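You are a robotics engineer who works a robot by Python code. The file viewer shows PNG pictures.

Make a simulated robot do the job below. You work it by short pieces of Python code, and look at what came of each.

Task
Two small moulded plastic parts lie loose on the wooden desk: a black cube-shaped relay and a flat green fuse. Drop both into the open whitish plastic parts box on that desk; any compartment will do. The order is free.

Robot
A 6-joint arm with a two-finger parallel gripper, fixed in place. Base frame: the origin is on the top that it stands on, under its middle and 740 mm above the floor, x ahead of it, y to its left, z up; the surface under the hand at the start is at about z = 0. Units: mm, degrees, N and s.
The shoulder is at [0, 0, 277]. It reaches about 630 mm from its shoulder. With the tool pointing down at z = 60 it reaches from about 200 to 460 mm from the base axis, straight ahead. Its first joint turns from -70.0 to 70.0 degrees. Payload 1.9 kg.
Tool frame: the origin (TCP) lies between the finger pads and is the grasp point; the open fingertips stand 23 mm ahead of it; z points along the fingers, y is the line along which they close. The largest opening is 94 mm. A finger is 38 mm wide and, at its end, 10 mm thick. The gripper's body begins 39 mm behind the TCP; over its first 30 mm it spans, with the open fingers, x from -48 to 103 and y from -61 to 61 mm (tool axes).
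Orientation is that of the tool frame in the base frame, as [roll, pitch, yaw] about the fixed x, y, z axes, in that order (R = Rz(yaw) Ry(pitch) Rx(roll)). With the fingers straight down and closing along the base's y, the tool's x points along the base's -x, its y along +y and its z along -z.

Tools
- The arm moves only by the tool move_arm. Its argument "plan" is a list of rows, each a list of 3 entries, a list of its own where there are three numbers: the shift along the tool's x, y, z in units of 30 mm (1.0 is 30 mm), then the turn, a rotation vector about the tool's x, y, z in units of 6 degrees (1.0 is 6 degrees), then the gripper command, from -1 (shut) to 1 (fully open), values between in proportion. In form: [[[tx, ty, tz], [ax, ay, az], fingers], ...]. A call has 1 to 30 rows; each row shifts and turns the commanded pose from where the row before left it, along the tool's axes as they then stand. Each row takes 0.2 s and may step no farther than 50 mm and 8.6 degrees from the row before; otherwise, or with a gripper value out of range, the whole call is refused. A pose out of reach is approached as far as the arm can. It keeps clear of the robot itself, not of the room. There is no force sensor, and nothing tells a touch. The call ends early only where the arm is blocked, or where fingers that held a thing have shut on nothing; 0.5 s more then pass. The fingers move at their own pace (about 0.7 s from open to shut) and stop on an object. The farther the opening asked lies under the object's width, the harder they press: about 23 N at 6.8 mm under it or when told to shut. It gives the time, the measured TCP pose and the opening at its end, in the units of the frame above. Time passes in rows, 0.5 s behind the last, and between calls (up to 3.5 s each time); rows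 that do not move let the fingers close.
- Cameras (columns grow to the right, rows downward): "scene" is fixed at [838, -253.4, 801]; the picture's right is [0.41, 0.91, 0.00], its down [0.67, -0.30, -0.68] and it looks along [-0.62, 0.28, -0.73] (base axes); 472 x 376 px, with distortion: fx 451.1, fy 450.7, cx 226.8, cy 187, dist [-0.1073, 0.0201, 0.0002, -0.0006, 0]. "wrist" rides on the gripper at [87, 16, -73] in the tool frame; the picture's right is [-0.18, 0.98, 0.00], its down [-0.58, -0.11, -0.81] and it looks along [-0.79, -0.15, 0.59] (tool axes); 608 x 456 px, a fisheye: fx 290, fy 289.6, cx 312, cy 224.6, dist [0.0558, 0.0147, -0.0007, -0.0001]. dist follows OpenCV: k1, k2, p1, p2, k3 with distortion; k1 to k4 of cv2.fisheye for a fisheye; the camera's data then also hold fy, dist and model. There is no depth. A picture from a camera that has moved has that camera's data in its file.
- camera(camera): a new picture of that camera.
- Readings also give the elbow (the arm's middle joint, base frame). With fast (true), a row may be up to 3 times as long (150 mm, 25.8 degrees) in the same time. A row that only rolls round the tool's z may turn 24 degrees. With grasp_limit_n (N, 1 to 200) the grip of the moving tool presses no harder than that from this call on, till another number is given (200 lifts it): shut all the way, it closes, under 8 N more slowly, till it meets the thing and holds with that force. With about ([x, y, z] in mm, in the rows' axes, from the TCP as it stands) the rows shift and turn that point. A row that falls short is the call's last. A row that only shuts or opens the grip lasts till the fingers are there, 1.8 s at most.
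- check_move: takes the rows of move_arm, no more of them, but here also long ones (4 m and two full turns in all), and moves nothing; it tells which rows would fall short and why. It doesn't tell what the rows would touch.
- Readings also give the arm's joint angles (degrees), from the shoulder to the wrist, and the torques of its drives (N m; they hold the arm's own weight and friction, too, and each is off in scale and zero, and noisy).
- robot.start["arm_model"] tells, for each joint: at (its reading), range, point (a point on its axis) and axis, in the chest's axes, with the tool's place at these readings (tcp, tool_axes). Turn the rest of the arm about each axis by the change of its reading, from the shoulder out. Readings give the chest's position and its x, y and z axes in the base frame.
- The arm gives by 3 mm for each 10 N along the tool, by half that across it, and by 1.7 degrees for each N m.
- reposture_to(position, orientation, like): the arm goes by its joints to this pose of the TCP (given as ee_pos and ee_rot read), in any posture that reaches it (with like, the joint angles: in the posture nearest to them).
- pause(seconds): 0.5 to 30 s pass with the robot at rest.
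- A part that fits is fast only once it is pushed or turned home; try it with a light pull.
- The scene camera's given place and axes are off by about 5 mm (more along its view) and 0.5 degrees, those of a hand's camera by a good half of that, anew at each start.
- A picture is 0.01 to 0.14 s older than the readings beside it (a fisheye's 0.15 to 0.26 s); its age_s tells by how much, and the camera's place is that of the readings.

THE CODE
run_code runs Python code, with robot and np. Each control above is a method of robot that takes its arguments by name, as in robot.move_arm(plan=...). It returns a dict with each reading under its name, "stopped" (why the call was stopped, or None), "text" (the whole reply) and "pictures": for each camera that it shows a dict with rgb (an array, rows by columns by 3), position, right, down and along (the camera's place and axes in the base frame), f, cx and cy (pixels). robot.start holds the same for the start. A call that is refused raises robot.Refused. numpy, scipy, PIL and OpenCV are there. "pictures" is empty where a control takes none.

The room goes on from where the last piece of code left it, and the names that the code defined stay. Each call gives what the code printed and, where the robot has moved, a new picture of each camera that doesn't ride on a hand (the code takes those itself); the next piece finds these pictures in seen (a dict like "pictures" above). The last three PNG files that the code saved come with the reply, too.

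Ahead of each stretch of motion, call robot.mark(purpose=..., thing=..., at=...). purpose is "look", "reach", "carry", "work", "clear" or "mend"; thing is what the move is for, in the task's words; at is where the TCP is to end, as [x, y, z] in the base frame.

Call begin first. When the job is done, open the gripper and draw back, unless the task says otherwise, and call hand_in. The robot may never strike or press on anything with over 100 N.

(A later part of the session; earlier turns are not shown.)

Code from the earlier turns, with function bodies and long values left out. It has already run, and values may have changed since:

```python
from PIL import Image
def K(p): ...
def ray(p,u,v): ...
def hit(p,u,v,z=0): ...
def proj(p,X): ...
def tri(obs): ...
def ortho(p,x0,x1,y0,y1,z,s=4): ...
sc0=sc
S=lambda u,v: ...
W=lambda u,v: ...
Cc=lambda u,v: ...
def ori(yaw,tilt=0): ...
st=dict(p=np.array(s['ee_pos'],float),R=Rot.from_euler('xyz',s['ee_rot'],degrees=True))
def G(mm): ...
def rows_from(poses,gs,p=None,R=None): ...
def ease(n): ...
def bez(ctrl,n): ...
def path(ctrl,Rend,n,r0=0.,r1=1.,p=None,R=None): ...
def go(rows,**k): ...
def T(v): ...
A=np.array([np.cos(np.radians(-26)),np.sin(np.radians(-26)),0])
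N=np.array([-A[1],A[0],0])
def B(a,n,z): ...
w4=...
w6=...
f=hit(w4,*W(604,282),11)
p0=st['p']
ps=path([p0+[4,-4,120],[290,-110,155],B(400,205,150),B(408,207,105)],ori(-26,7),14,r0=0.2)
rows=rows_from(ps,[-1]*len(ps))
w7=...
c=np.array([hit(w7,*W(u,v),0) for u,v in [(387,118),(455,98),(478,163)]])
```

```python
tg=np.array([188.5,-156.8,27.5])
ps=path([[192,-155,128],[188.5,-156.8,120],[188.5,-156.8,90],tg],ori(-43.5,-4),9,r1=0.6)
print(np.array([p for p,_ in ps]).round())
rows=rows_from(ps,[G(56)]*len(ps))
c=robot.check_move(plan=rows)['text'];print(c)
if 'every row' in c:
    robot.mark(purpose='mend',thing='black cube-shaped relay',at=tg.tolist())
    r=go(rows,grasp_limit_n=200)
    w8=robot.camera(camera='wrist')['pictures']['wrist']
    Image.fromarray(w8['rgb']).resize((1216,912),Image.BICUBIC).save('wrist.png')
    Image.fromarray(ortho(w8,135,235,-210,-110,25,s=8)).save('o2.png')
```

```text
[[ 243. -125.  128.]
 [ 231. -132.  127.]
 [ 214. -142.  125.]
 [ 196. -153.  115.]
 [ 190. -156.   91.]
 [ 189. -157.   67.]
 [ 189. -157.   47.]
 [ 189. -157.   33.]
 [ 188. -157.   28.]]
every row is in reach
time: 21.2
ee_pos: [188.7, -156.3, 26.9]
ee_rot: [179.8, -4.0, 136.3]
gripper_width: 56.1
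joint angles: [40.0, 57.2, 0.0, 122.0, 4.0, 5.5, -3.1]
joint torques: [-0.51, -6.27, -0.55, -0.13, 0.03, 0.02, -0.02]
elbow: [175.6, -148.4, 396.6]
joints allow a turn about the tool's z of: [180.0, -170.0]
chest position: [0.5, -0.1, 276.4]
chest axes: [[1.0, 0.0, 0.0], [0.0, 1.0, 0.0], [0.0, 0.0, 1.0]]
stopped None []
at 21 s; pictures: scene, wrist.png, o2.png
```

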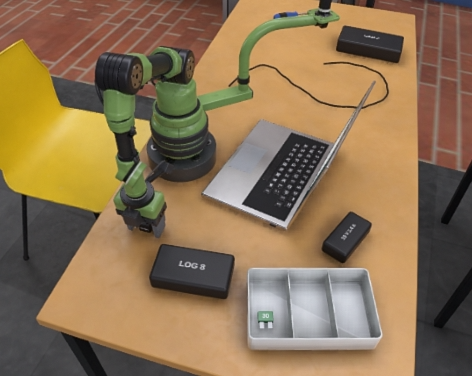

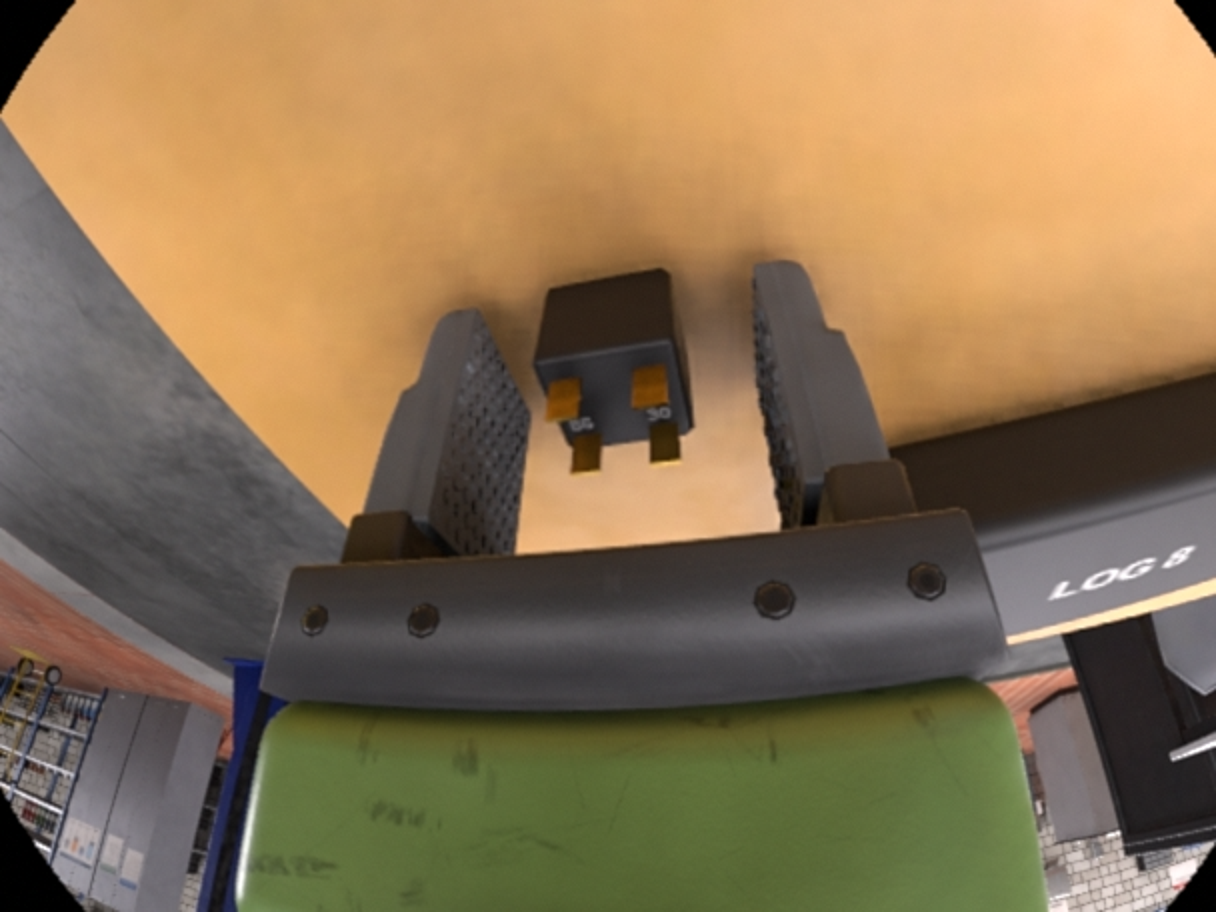

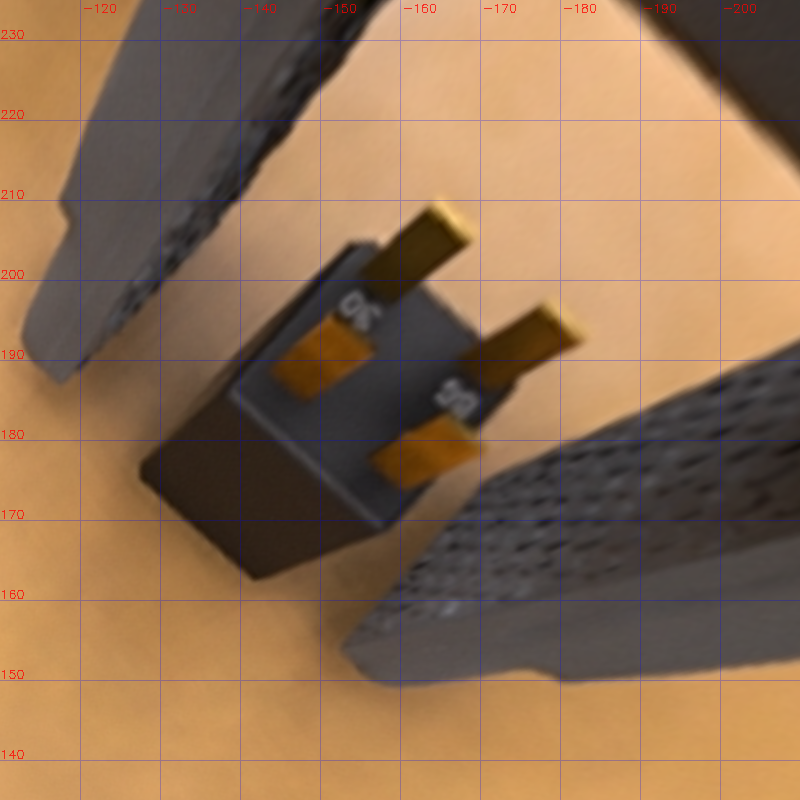

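```python
r=go([[[0,0,0],[0,0,0],-1]],grasp_limit_n=200)
rr=robot.camera(camera='wrist');w9=rr['pictures']['wrist'];print(rr['text'])
Image.fromarray(w9['rgb'][120:260,240:380]).resize((980,980),Image.BICUBIC).save('wrist.png')
```

```text
time: 22.1
ee_pos: [188.7, -156.2, 26.8]
ee_rot: [179.8, -4.0, 136.3]
gripper_width: 27.3
joint angles: [40.0, 57.2, 0.0, 122.0, 4.1, 5.5, -3.1]
joint torques: [0.12, -6.97, -0.62, -0.17, -0.1, 0.16, 0.03]
elbow: [175.6, -148.4, 396.6]
joints allow a turn about the tool's z of: [180.0, -170.0]
chest position: [0.5, -0.1, 276.4]
chest axes: [[1.0, 0.0, 0.0], [0.0, 1.0, 0.0], [0.0, 0.0, 1.0]]
stopped None []
taken
at 22 s; pictures: scene, wrist.png
```

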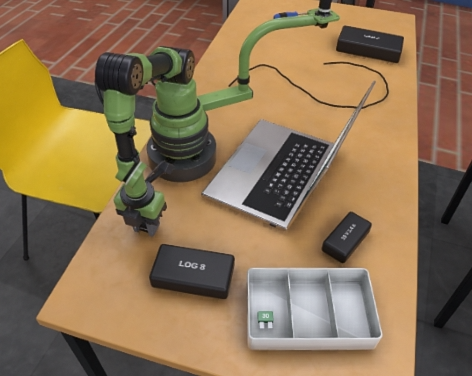

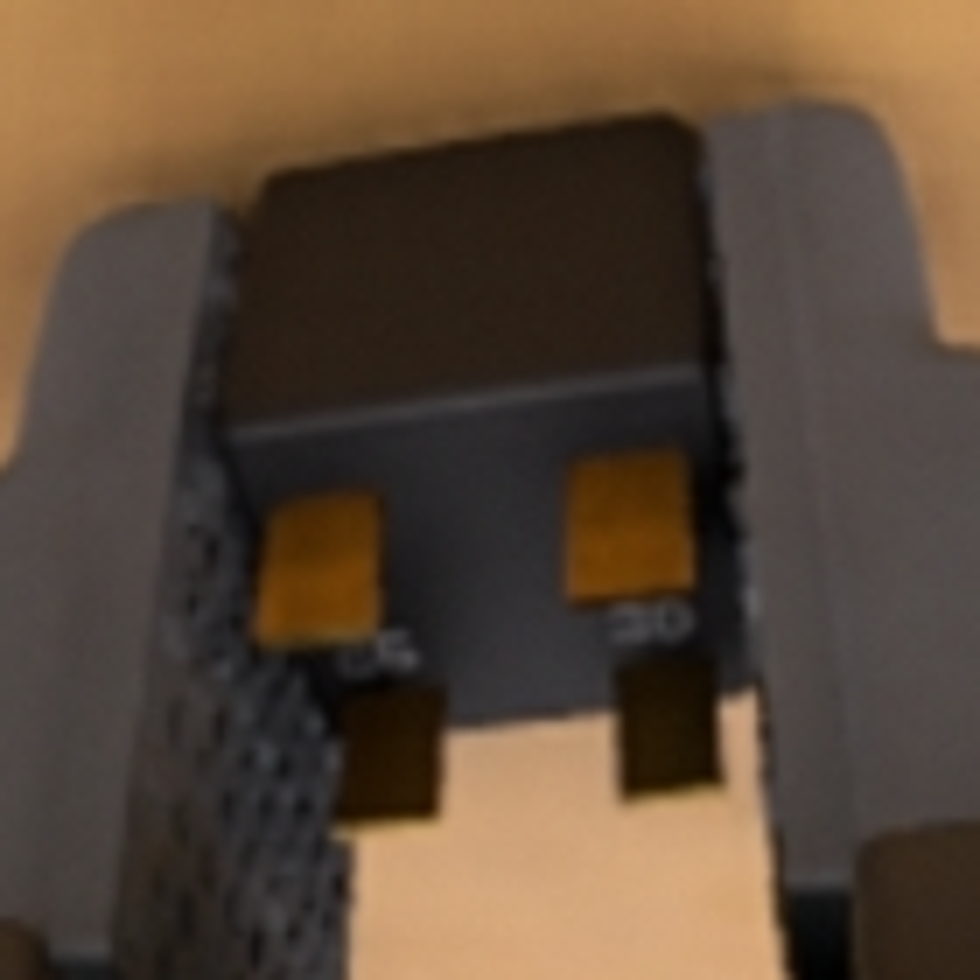

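```python
p0=st['p']
ps=path([p0+[2,-2,115],[285,-110,140],B(395,203,135),B(408,206,105)],ori(-26,7),20,r0=0.2)
print(np.array([p for p,_ in ps]).round().tolist())
rows=rows_from(ps,[-1]*len(ps))
c=robot.check_move(plan=rows)['text'];print(c, max(np.linalg.norm(x[0])*30 for x in rows))
if 'every row' in c:
    robot.mark(purpose='carry',thing='black cube-shaped relay',at=[round(float(x)) for x in B(410,207.5,56)])
    r=go(rows)
    w10=robot.camera(camera='wrist')['pictures']['wrist']
    sc10=robot.camera(camera='scene')['pictures']['scene']
    print(st['p']@A,st['p']@N)
    Image.fromarray(w10['rgb']).resize((1216,912),Image.BICUBIC).save('wrist.png')
    Image.fromarray(ortho(w10,380,620,-110,130,52,s=4)).save('o2.png')
    Image.fromarray(sc10['rgb'][176:376,200:400]).resize((1000,1000),Image.BICUBIC).save('crop.png')
```

```text
[[189.0, -156.0, 30.0], [189.0, -156.0, 37.0], [191.0, -156.0, 50.0], [195.0, -154.0, 65.0], [203.0, -150.0, 83.0], [216.0, -143.0, 99.0], [234.0, -132.0, 112.0], [256.0, -119.0, 121.0], [279.0, -105.0, 126.0], [302.0, -90.0, 130.0], [326.0, -75.0, 131.0], [349.0, -60.0, 131.0], [371.0, -45.0, 130.0], [392.0, -32.0, 128.0], [410.0, -20.0, 125.0], [427.0, -9.0, 121.0], [440.0, -1.0, 117.0], [450.0, 4.0, 112.0], [456.0, 6.0, 107.0], [457.0, 6.0, 105.0]]
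every row is in reach 28.13274309412433
time: 26.5
ee_pos: [457.0, 7.2, 106.0]
ee_rot: [-179.9, 6.8, 154.4]
gripper_width: 27.3
joint angles: [-2.2, 69.5, 0.0, 48.5, -21.9, 65.8, 11.9]
joint torques: [0.22, -9.86, -0.5, -3.27, -0.07, -0.01, -0.04]
elbow: [250.6, 8.9, 344.0]
joints allow a turn about the tool's z of: [160.0, -180.0]
chest position: [0.5, -0.1, 276.4]
chest axes: [[1.0, 0.0, 0.0], [0.0, 1.0, 0.0], [0.0, 0.0, 1.0]]
stopped None []
407.59260690183794 206.80693121596238
at 27 s; pictures: scene, wrist.png, o2.png, crop.png
```

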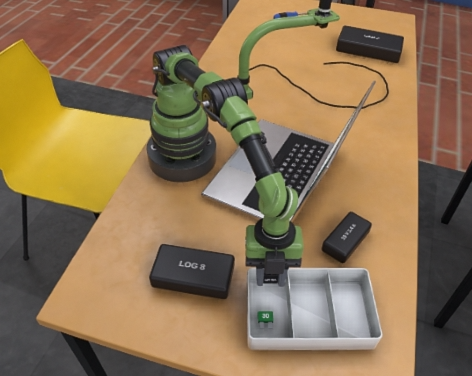

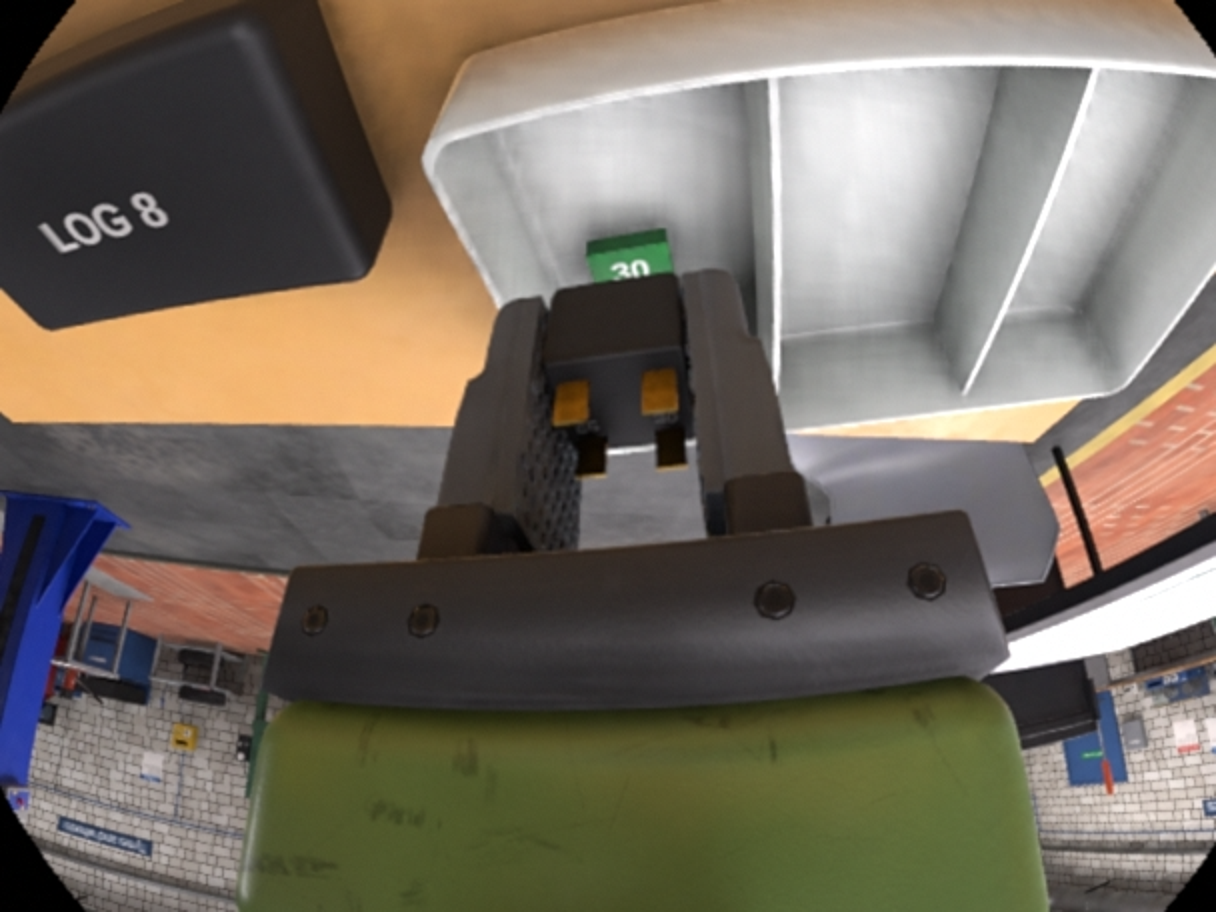

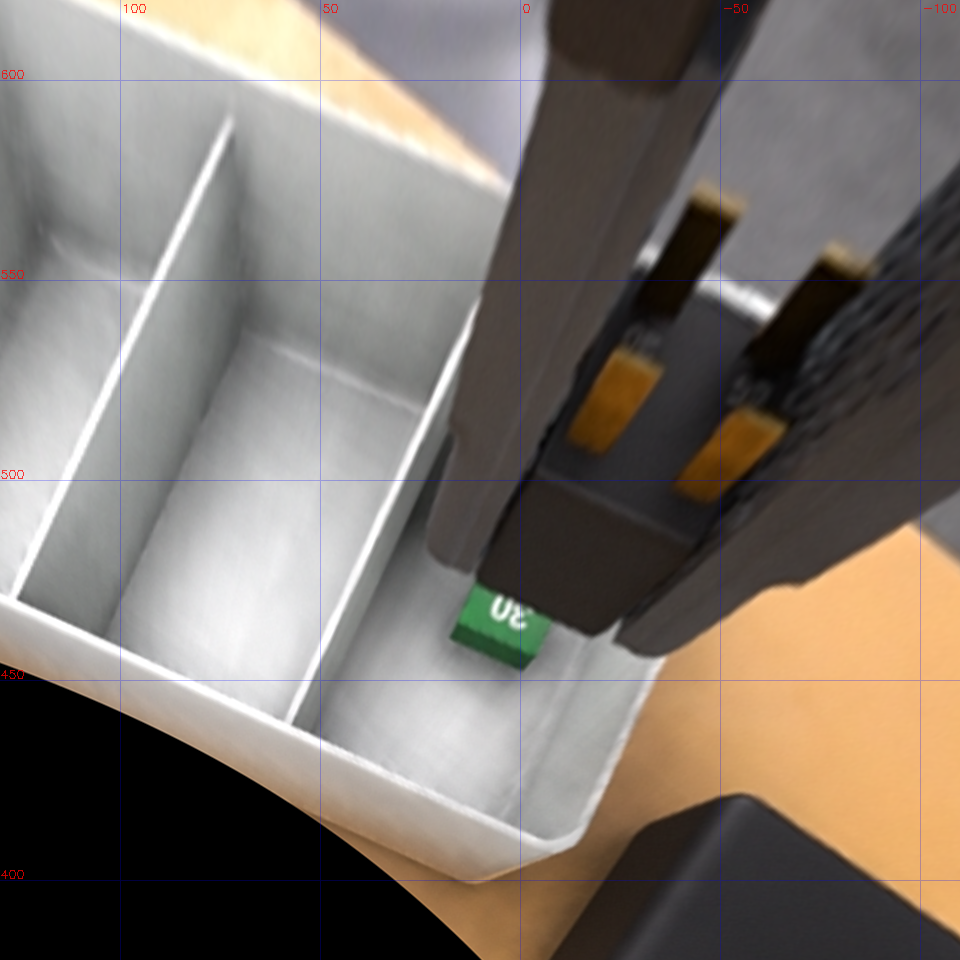

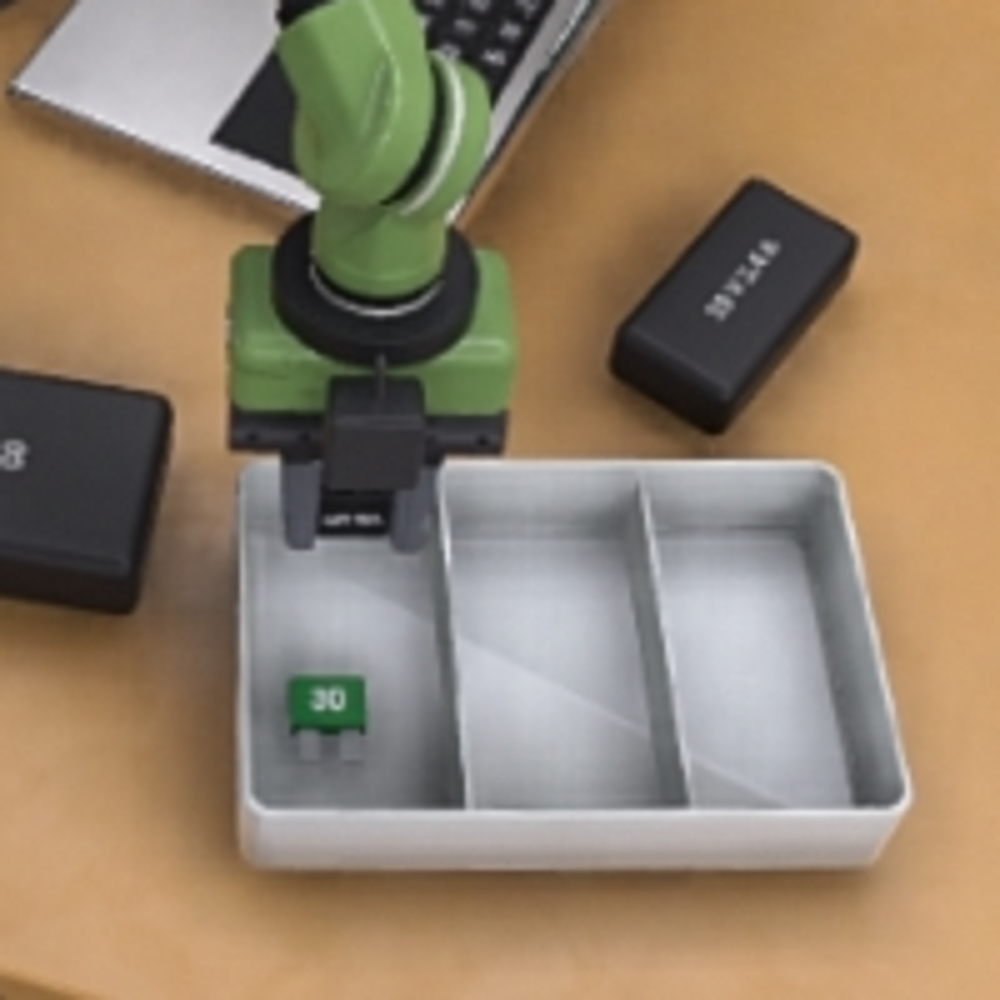

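```python
tg=B(409,207.8,50)
ps=path([tg],ori(-25.8,7),5)
rows=rows_from(ps,[-1]*len(ps))
c=robot.check_move(plan=rows)['text'];print(c)
if 'every row' in c:
    robot.mark(purpose='carry',thing='black cube-shaped relay',at=[round(float(x)) for x in tg])
    r=go(rows)
    print(st['p']@A,st['p']@N)
    if abs(st['p']@N-207.5)<3.5 and r['stopped'] is None:
        robot.mark(purpose='clear',thing='black cube-shaped relay',at=[round(float(x)) for x in tg])
        r=go([[[0,0,0],[0,0,0],G(33.5)]])
    w11=robot.camera(camera='wrist')['pictures']['wrist']
    sc11=robot.camera(camera='scene')['pictures']['scene']
    Image.fromarray(w11['rgb']).resize((1216,912),Image.BICUBIC).save('wrist.png')
    Image.fromarray(sc11['rgb'][176:376,200:400]).resize((1000,1000),Image.BICUBIC).save('crop.png')
```

```text
every row is in reach
time: 28.0
ee_pos: [458.6, 8.3, 50.1]
ee_rot: [-179.8, 7.2, 154.3]
gripper_width: 27.3
joint angles: [-2.3, 78.4, 0.0, 44.7, -20.5, 59.2, 14.9]
joint torques: [0.28, -10.1, -0.65, -3.04, -0.03, -0.14, -0.01]
elbow: [254.7, 8.6, 303.0]
joints allow a turn about the tool's z of: [150.0, -180.0]
chest position: [0.5, -0.1, 276.4]
chest axes: [[1.0, 0.0, 0.0], [0.0, 1.0, 0.0], [0.0, 0.0, 1.0]]
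stopped None []
408.54846911444866 208.49699850175398
time: 28.5
ee_pos: [458.6, 8.2, 50.0]
ee_rot: [-179.8, 7.1, 153.8]
gripper_width: 33.3
joint angles: [-2.3, 78.4, 0.0, 44.6, -20.5, 59.3, 15.3]
joint torques: [-0.16, -9.94, -0.62, -2.88, -0.15, 0.01, 0.04]
elbow: [254.7, 8.6, 303.0]
joints allow a turn about the tool's z of: [150.0, -180.0]
chest position: [0.5, -0.1, 276.4]
chest axes: [[1.0, 0.0, 0.0], [0.0, 1.0, 0.0], [0.0, 0.0, 1.0]]
stopped None []
at 29 s; pictures: scene, wrist.png, crop.png
```

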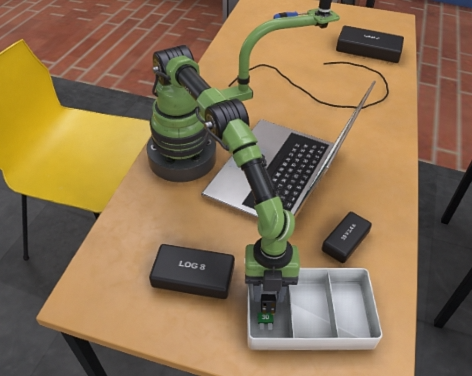

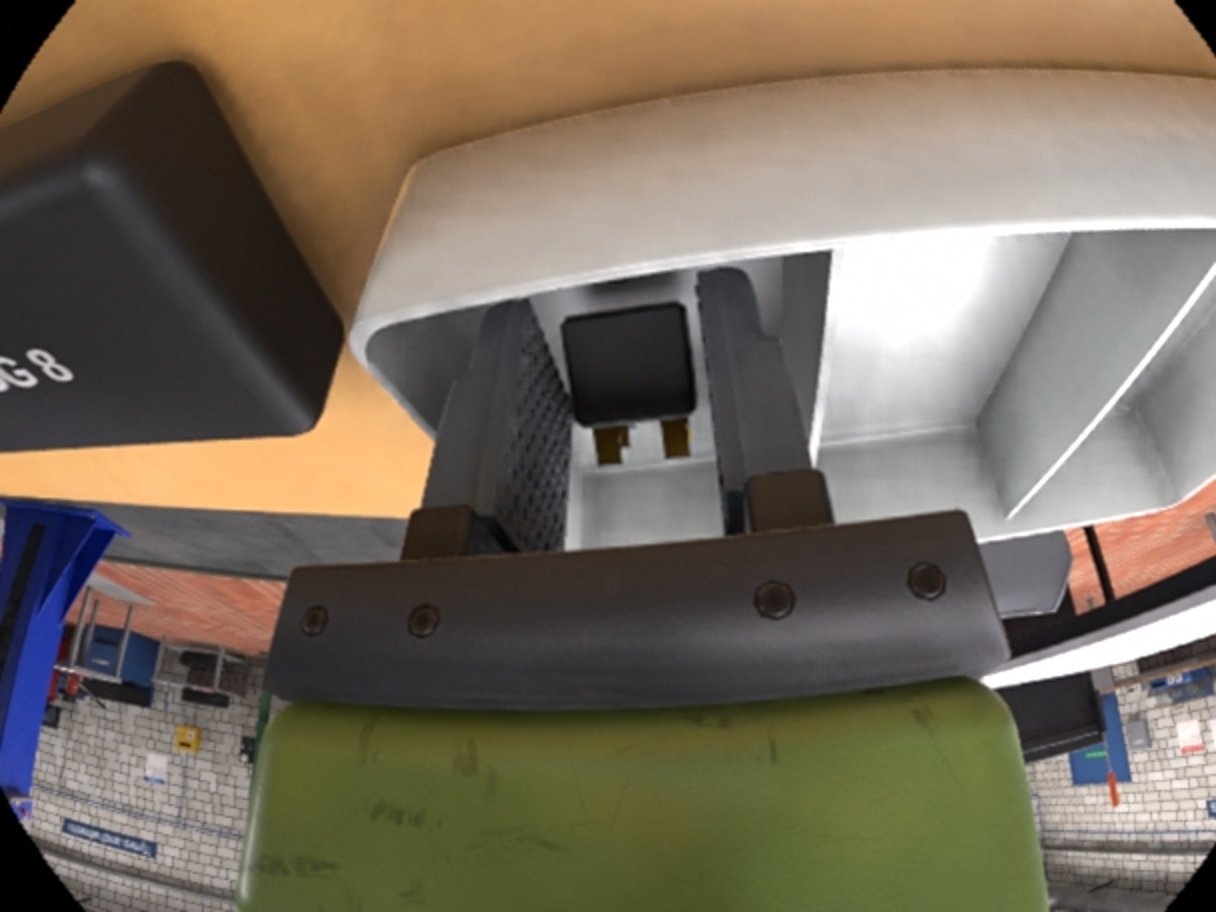

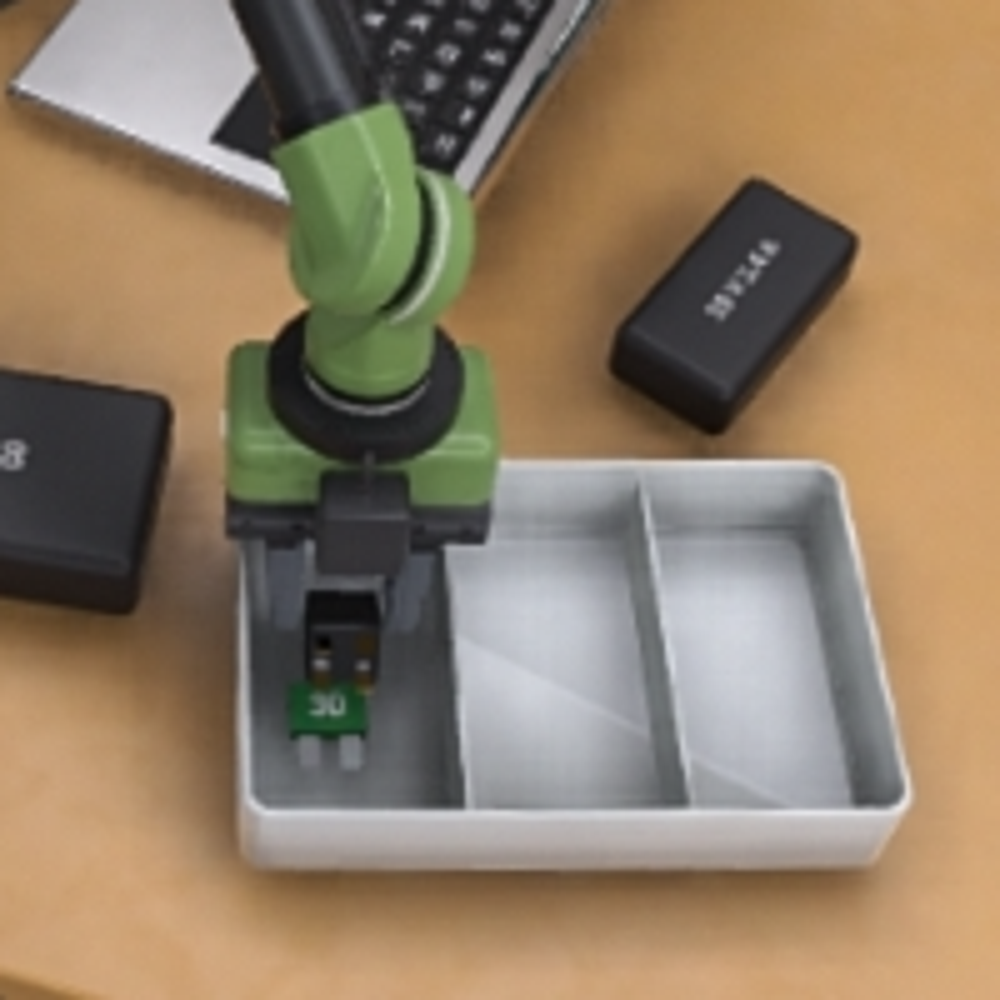

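```python
p0=st['p'];tg=np.array([405,0,180.])
ps=path([p0+[0,0,70],p0+[-8,2,115],tg],ori(-26,3),7,r0=0.3)
print(np.array([p for p,_ in ps]).round().tolist())
gs=[G(33.5) if i<5 else 1 for i in range(len(ps))]
rows=rows_from(ps,gs)
c=robot.check_move(plan=rows)['text'];print(c)
if 'every row' in c:
    robot.mark(purpose='clear',thing='parts box',at=tg.tolist())
    r=go(rows)
    w12=robot.camera(camera='wrist')['pictures']['wrist']
    sc12=robot.camera(camera='scene')['pictures']['scene']
    Image.fromarray(w12['rgb']).resize((1216,912),Image.BICUBIC).save('wrist.png')
    Image.fromarray(sc12['rgb'][176:376,200:400]).resize((1000,1000),Image.BICUBIC).save('crop.png')
    Image.fromarray(((sc12['rgb'].astype(int)+sc0['rgb'])//2).astype(np.uint8)).resize((944,752),Image.BICUBIC).save('blend.png')
```

```text
[[459.0, 8.0, 58.0], [458.0, 8.0, 80.0], [455.0, 8.0, 110.0], [447.0, 8.0, 141.0], [431.0, 5.0, 165.0], [413.0, 2.0, 177.0], [405.0, 0.0, 180.0]]
every row is in reach
time: 30.4
ee_pos: [404.0, -0.1, 179.1]
ee_rot: [179.6, 3.1, 154.2]
gripper_width: 93.9
joint angles: [-0.3, 48.6, 0.0, 72.4, -19.0, 65.6, 8.8]
joint torques: [-0.17, -9.33, -0.61, -2.48, -0.1, -0.04, 0.05]
elbow: [208.2, 0.4, 429.4]
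joints allow a turn about the tool's z of: [160.0, -180.0]
chest position: [0.5, -0.1, 276.4]
chest axes: [[1.0, 0.0, 0.0], [0.0, 1.0, 0.0], [0.0, 0.0, 1.0]]
stopped None []
at 30 s; pictures: scene, wrist.png, crop.png, blend.png
```

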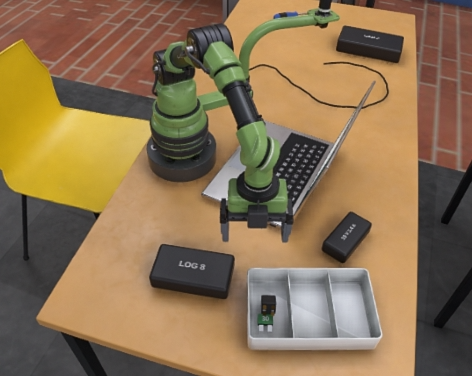

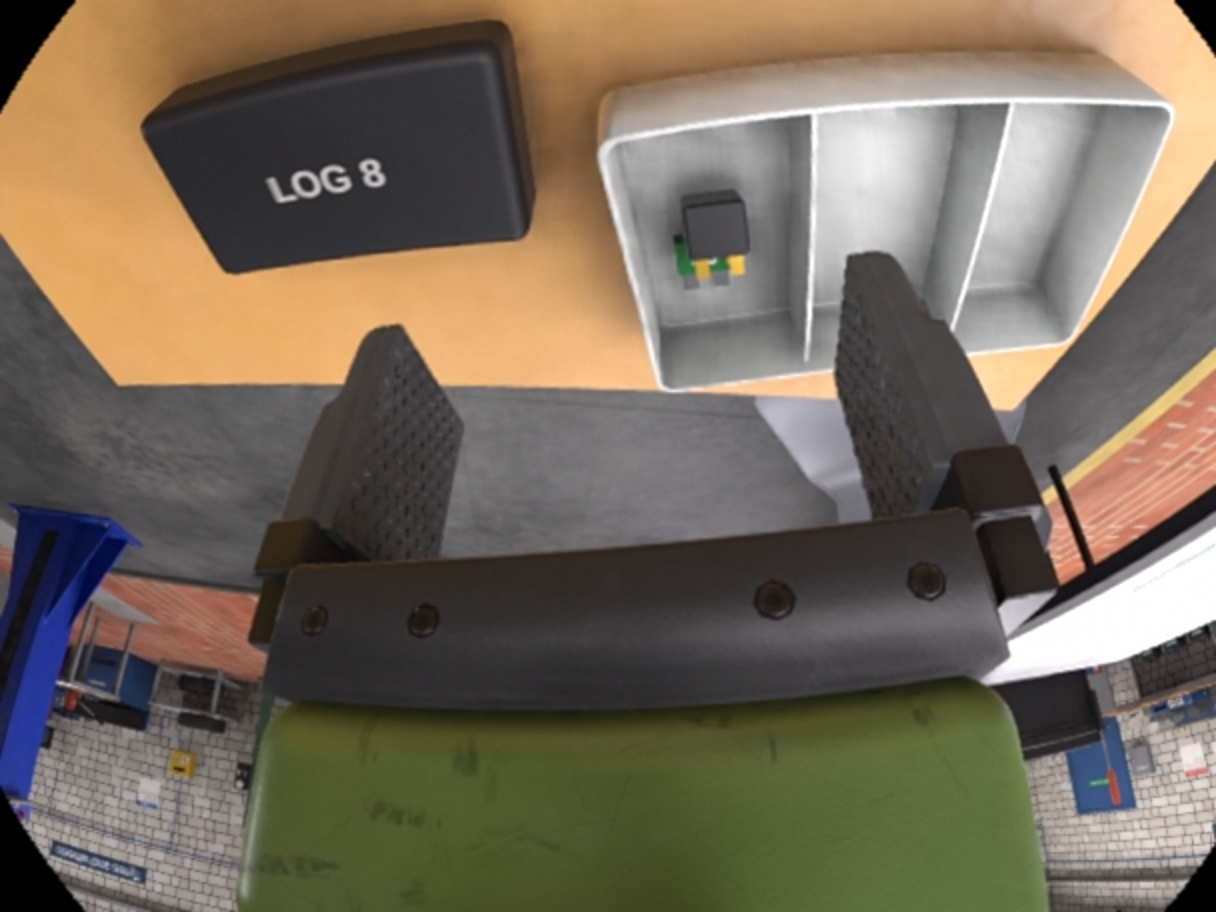

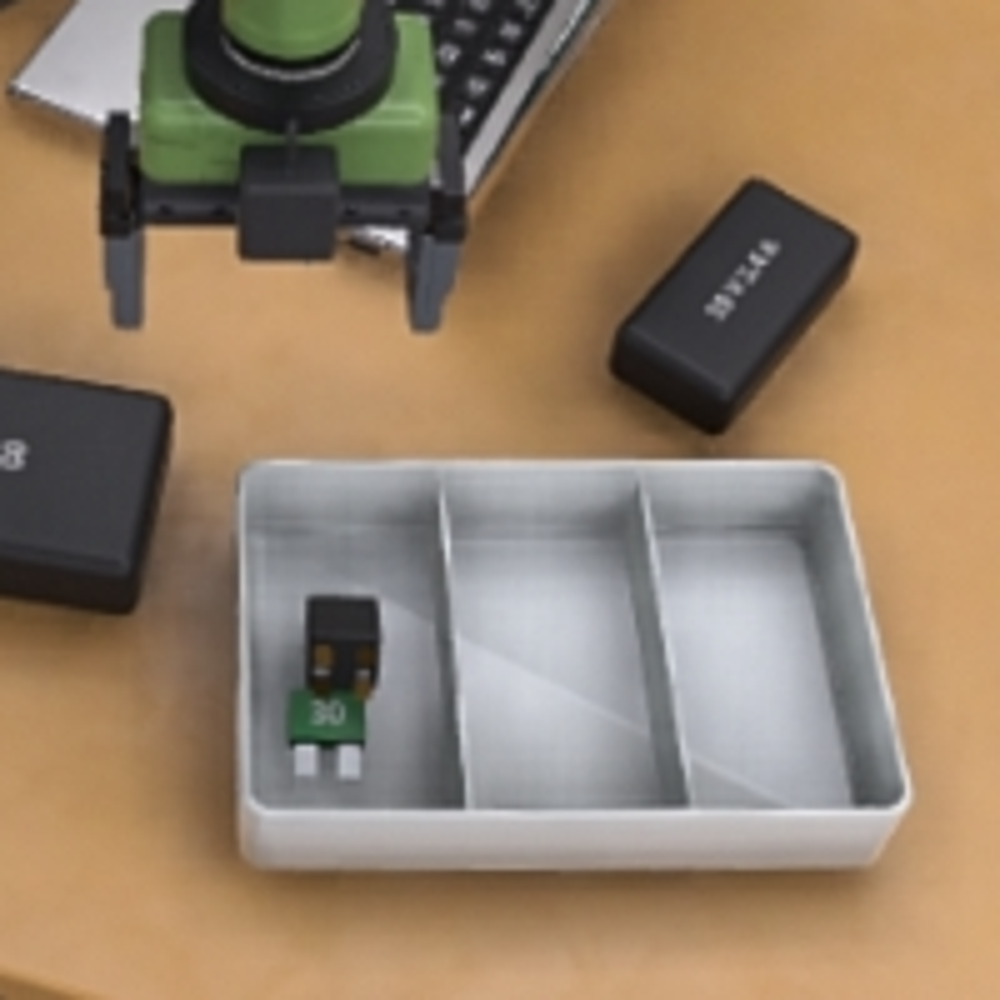

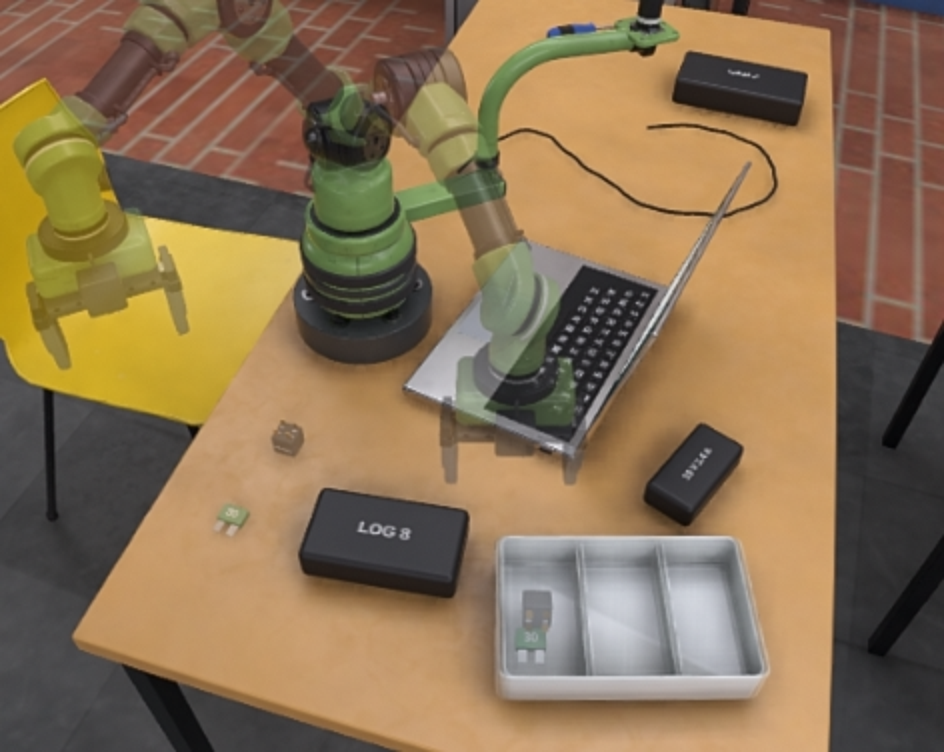

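Request:
hand_in()

```text
Handed in.
```

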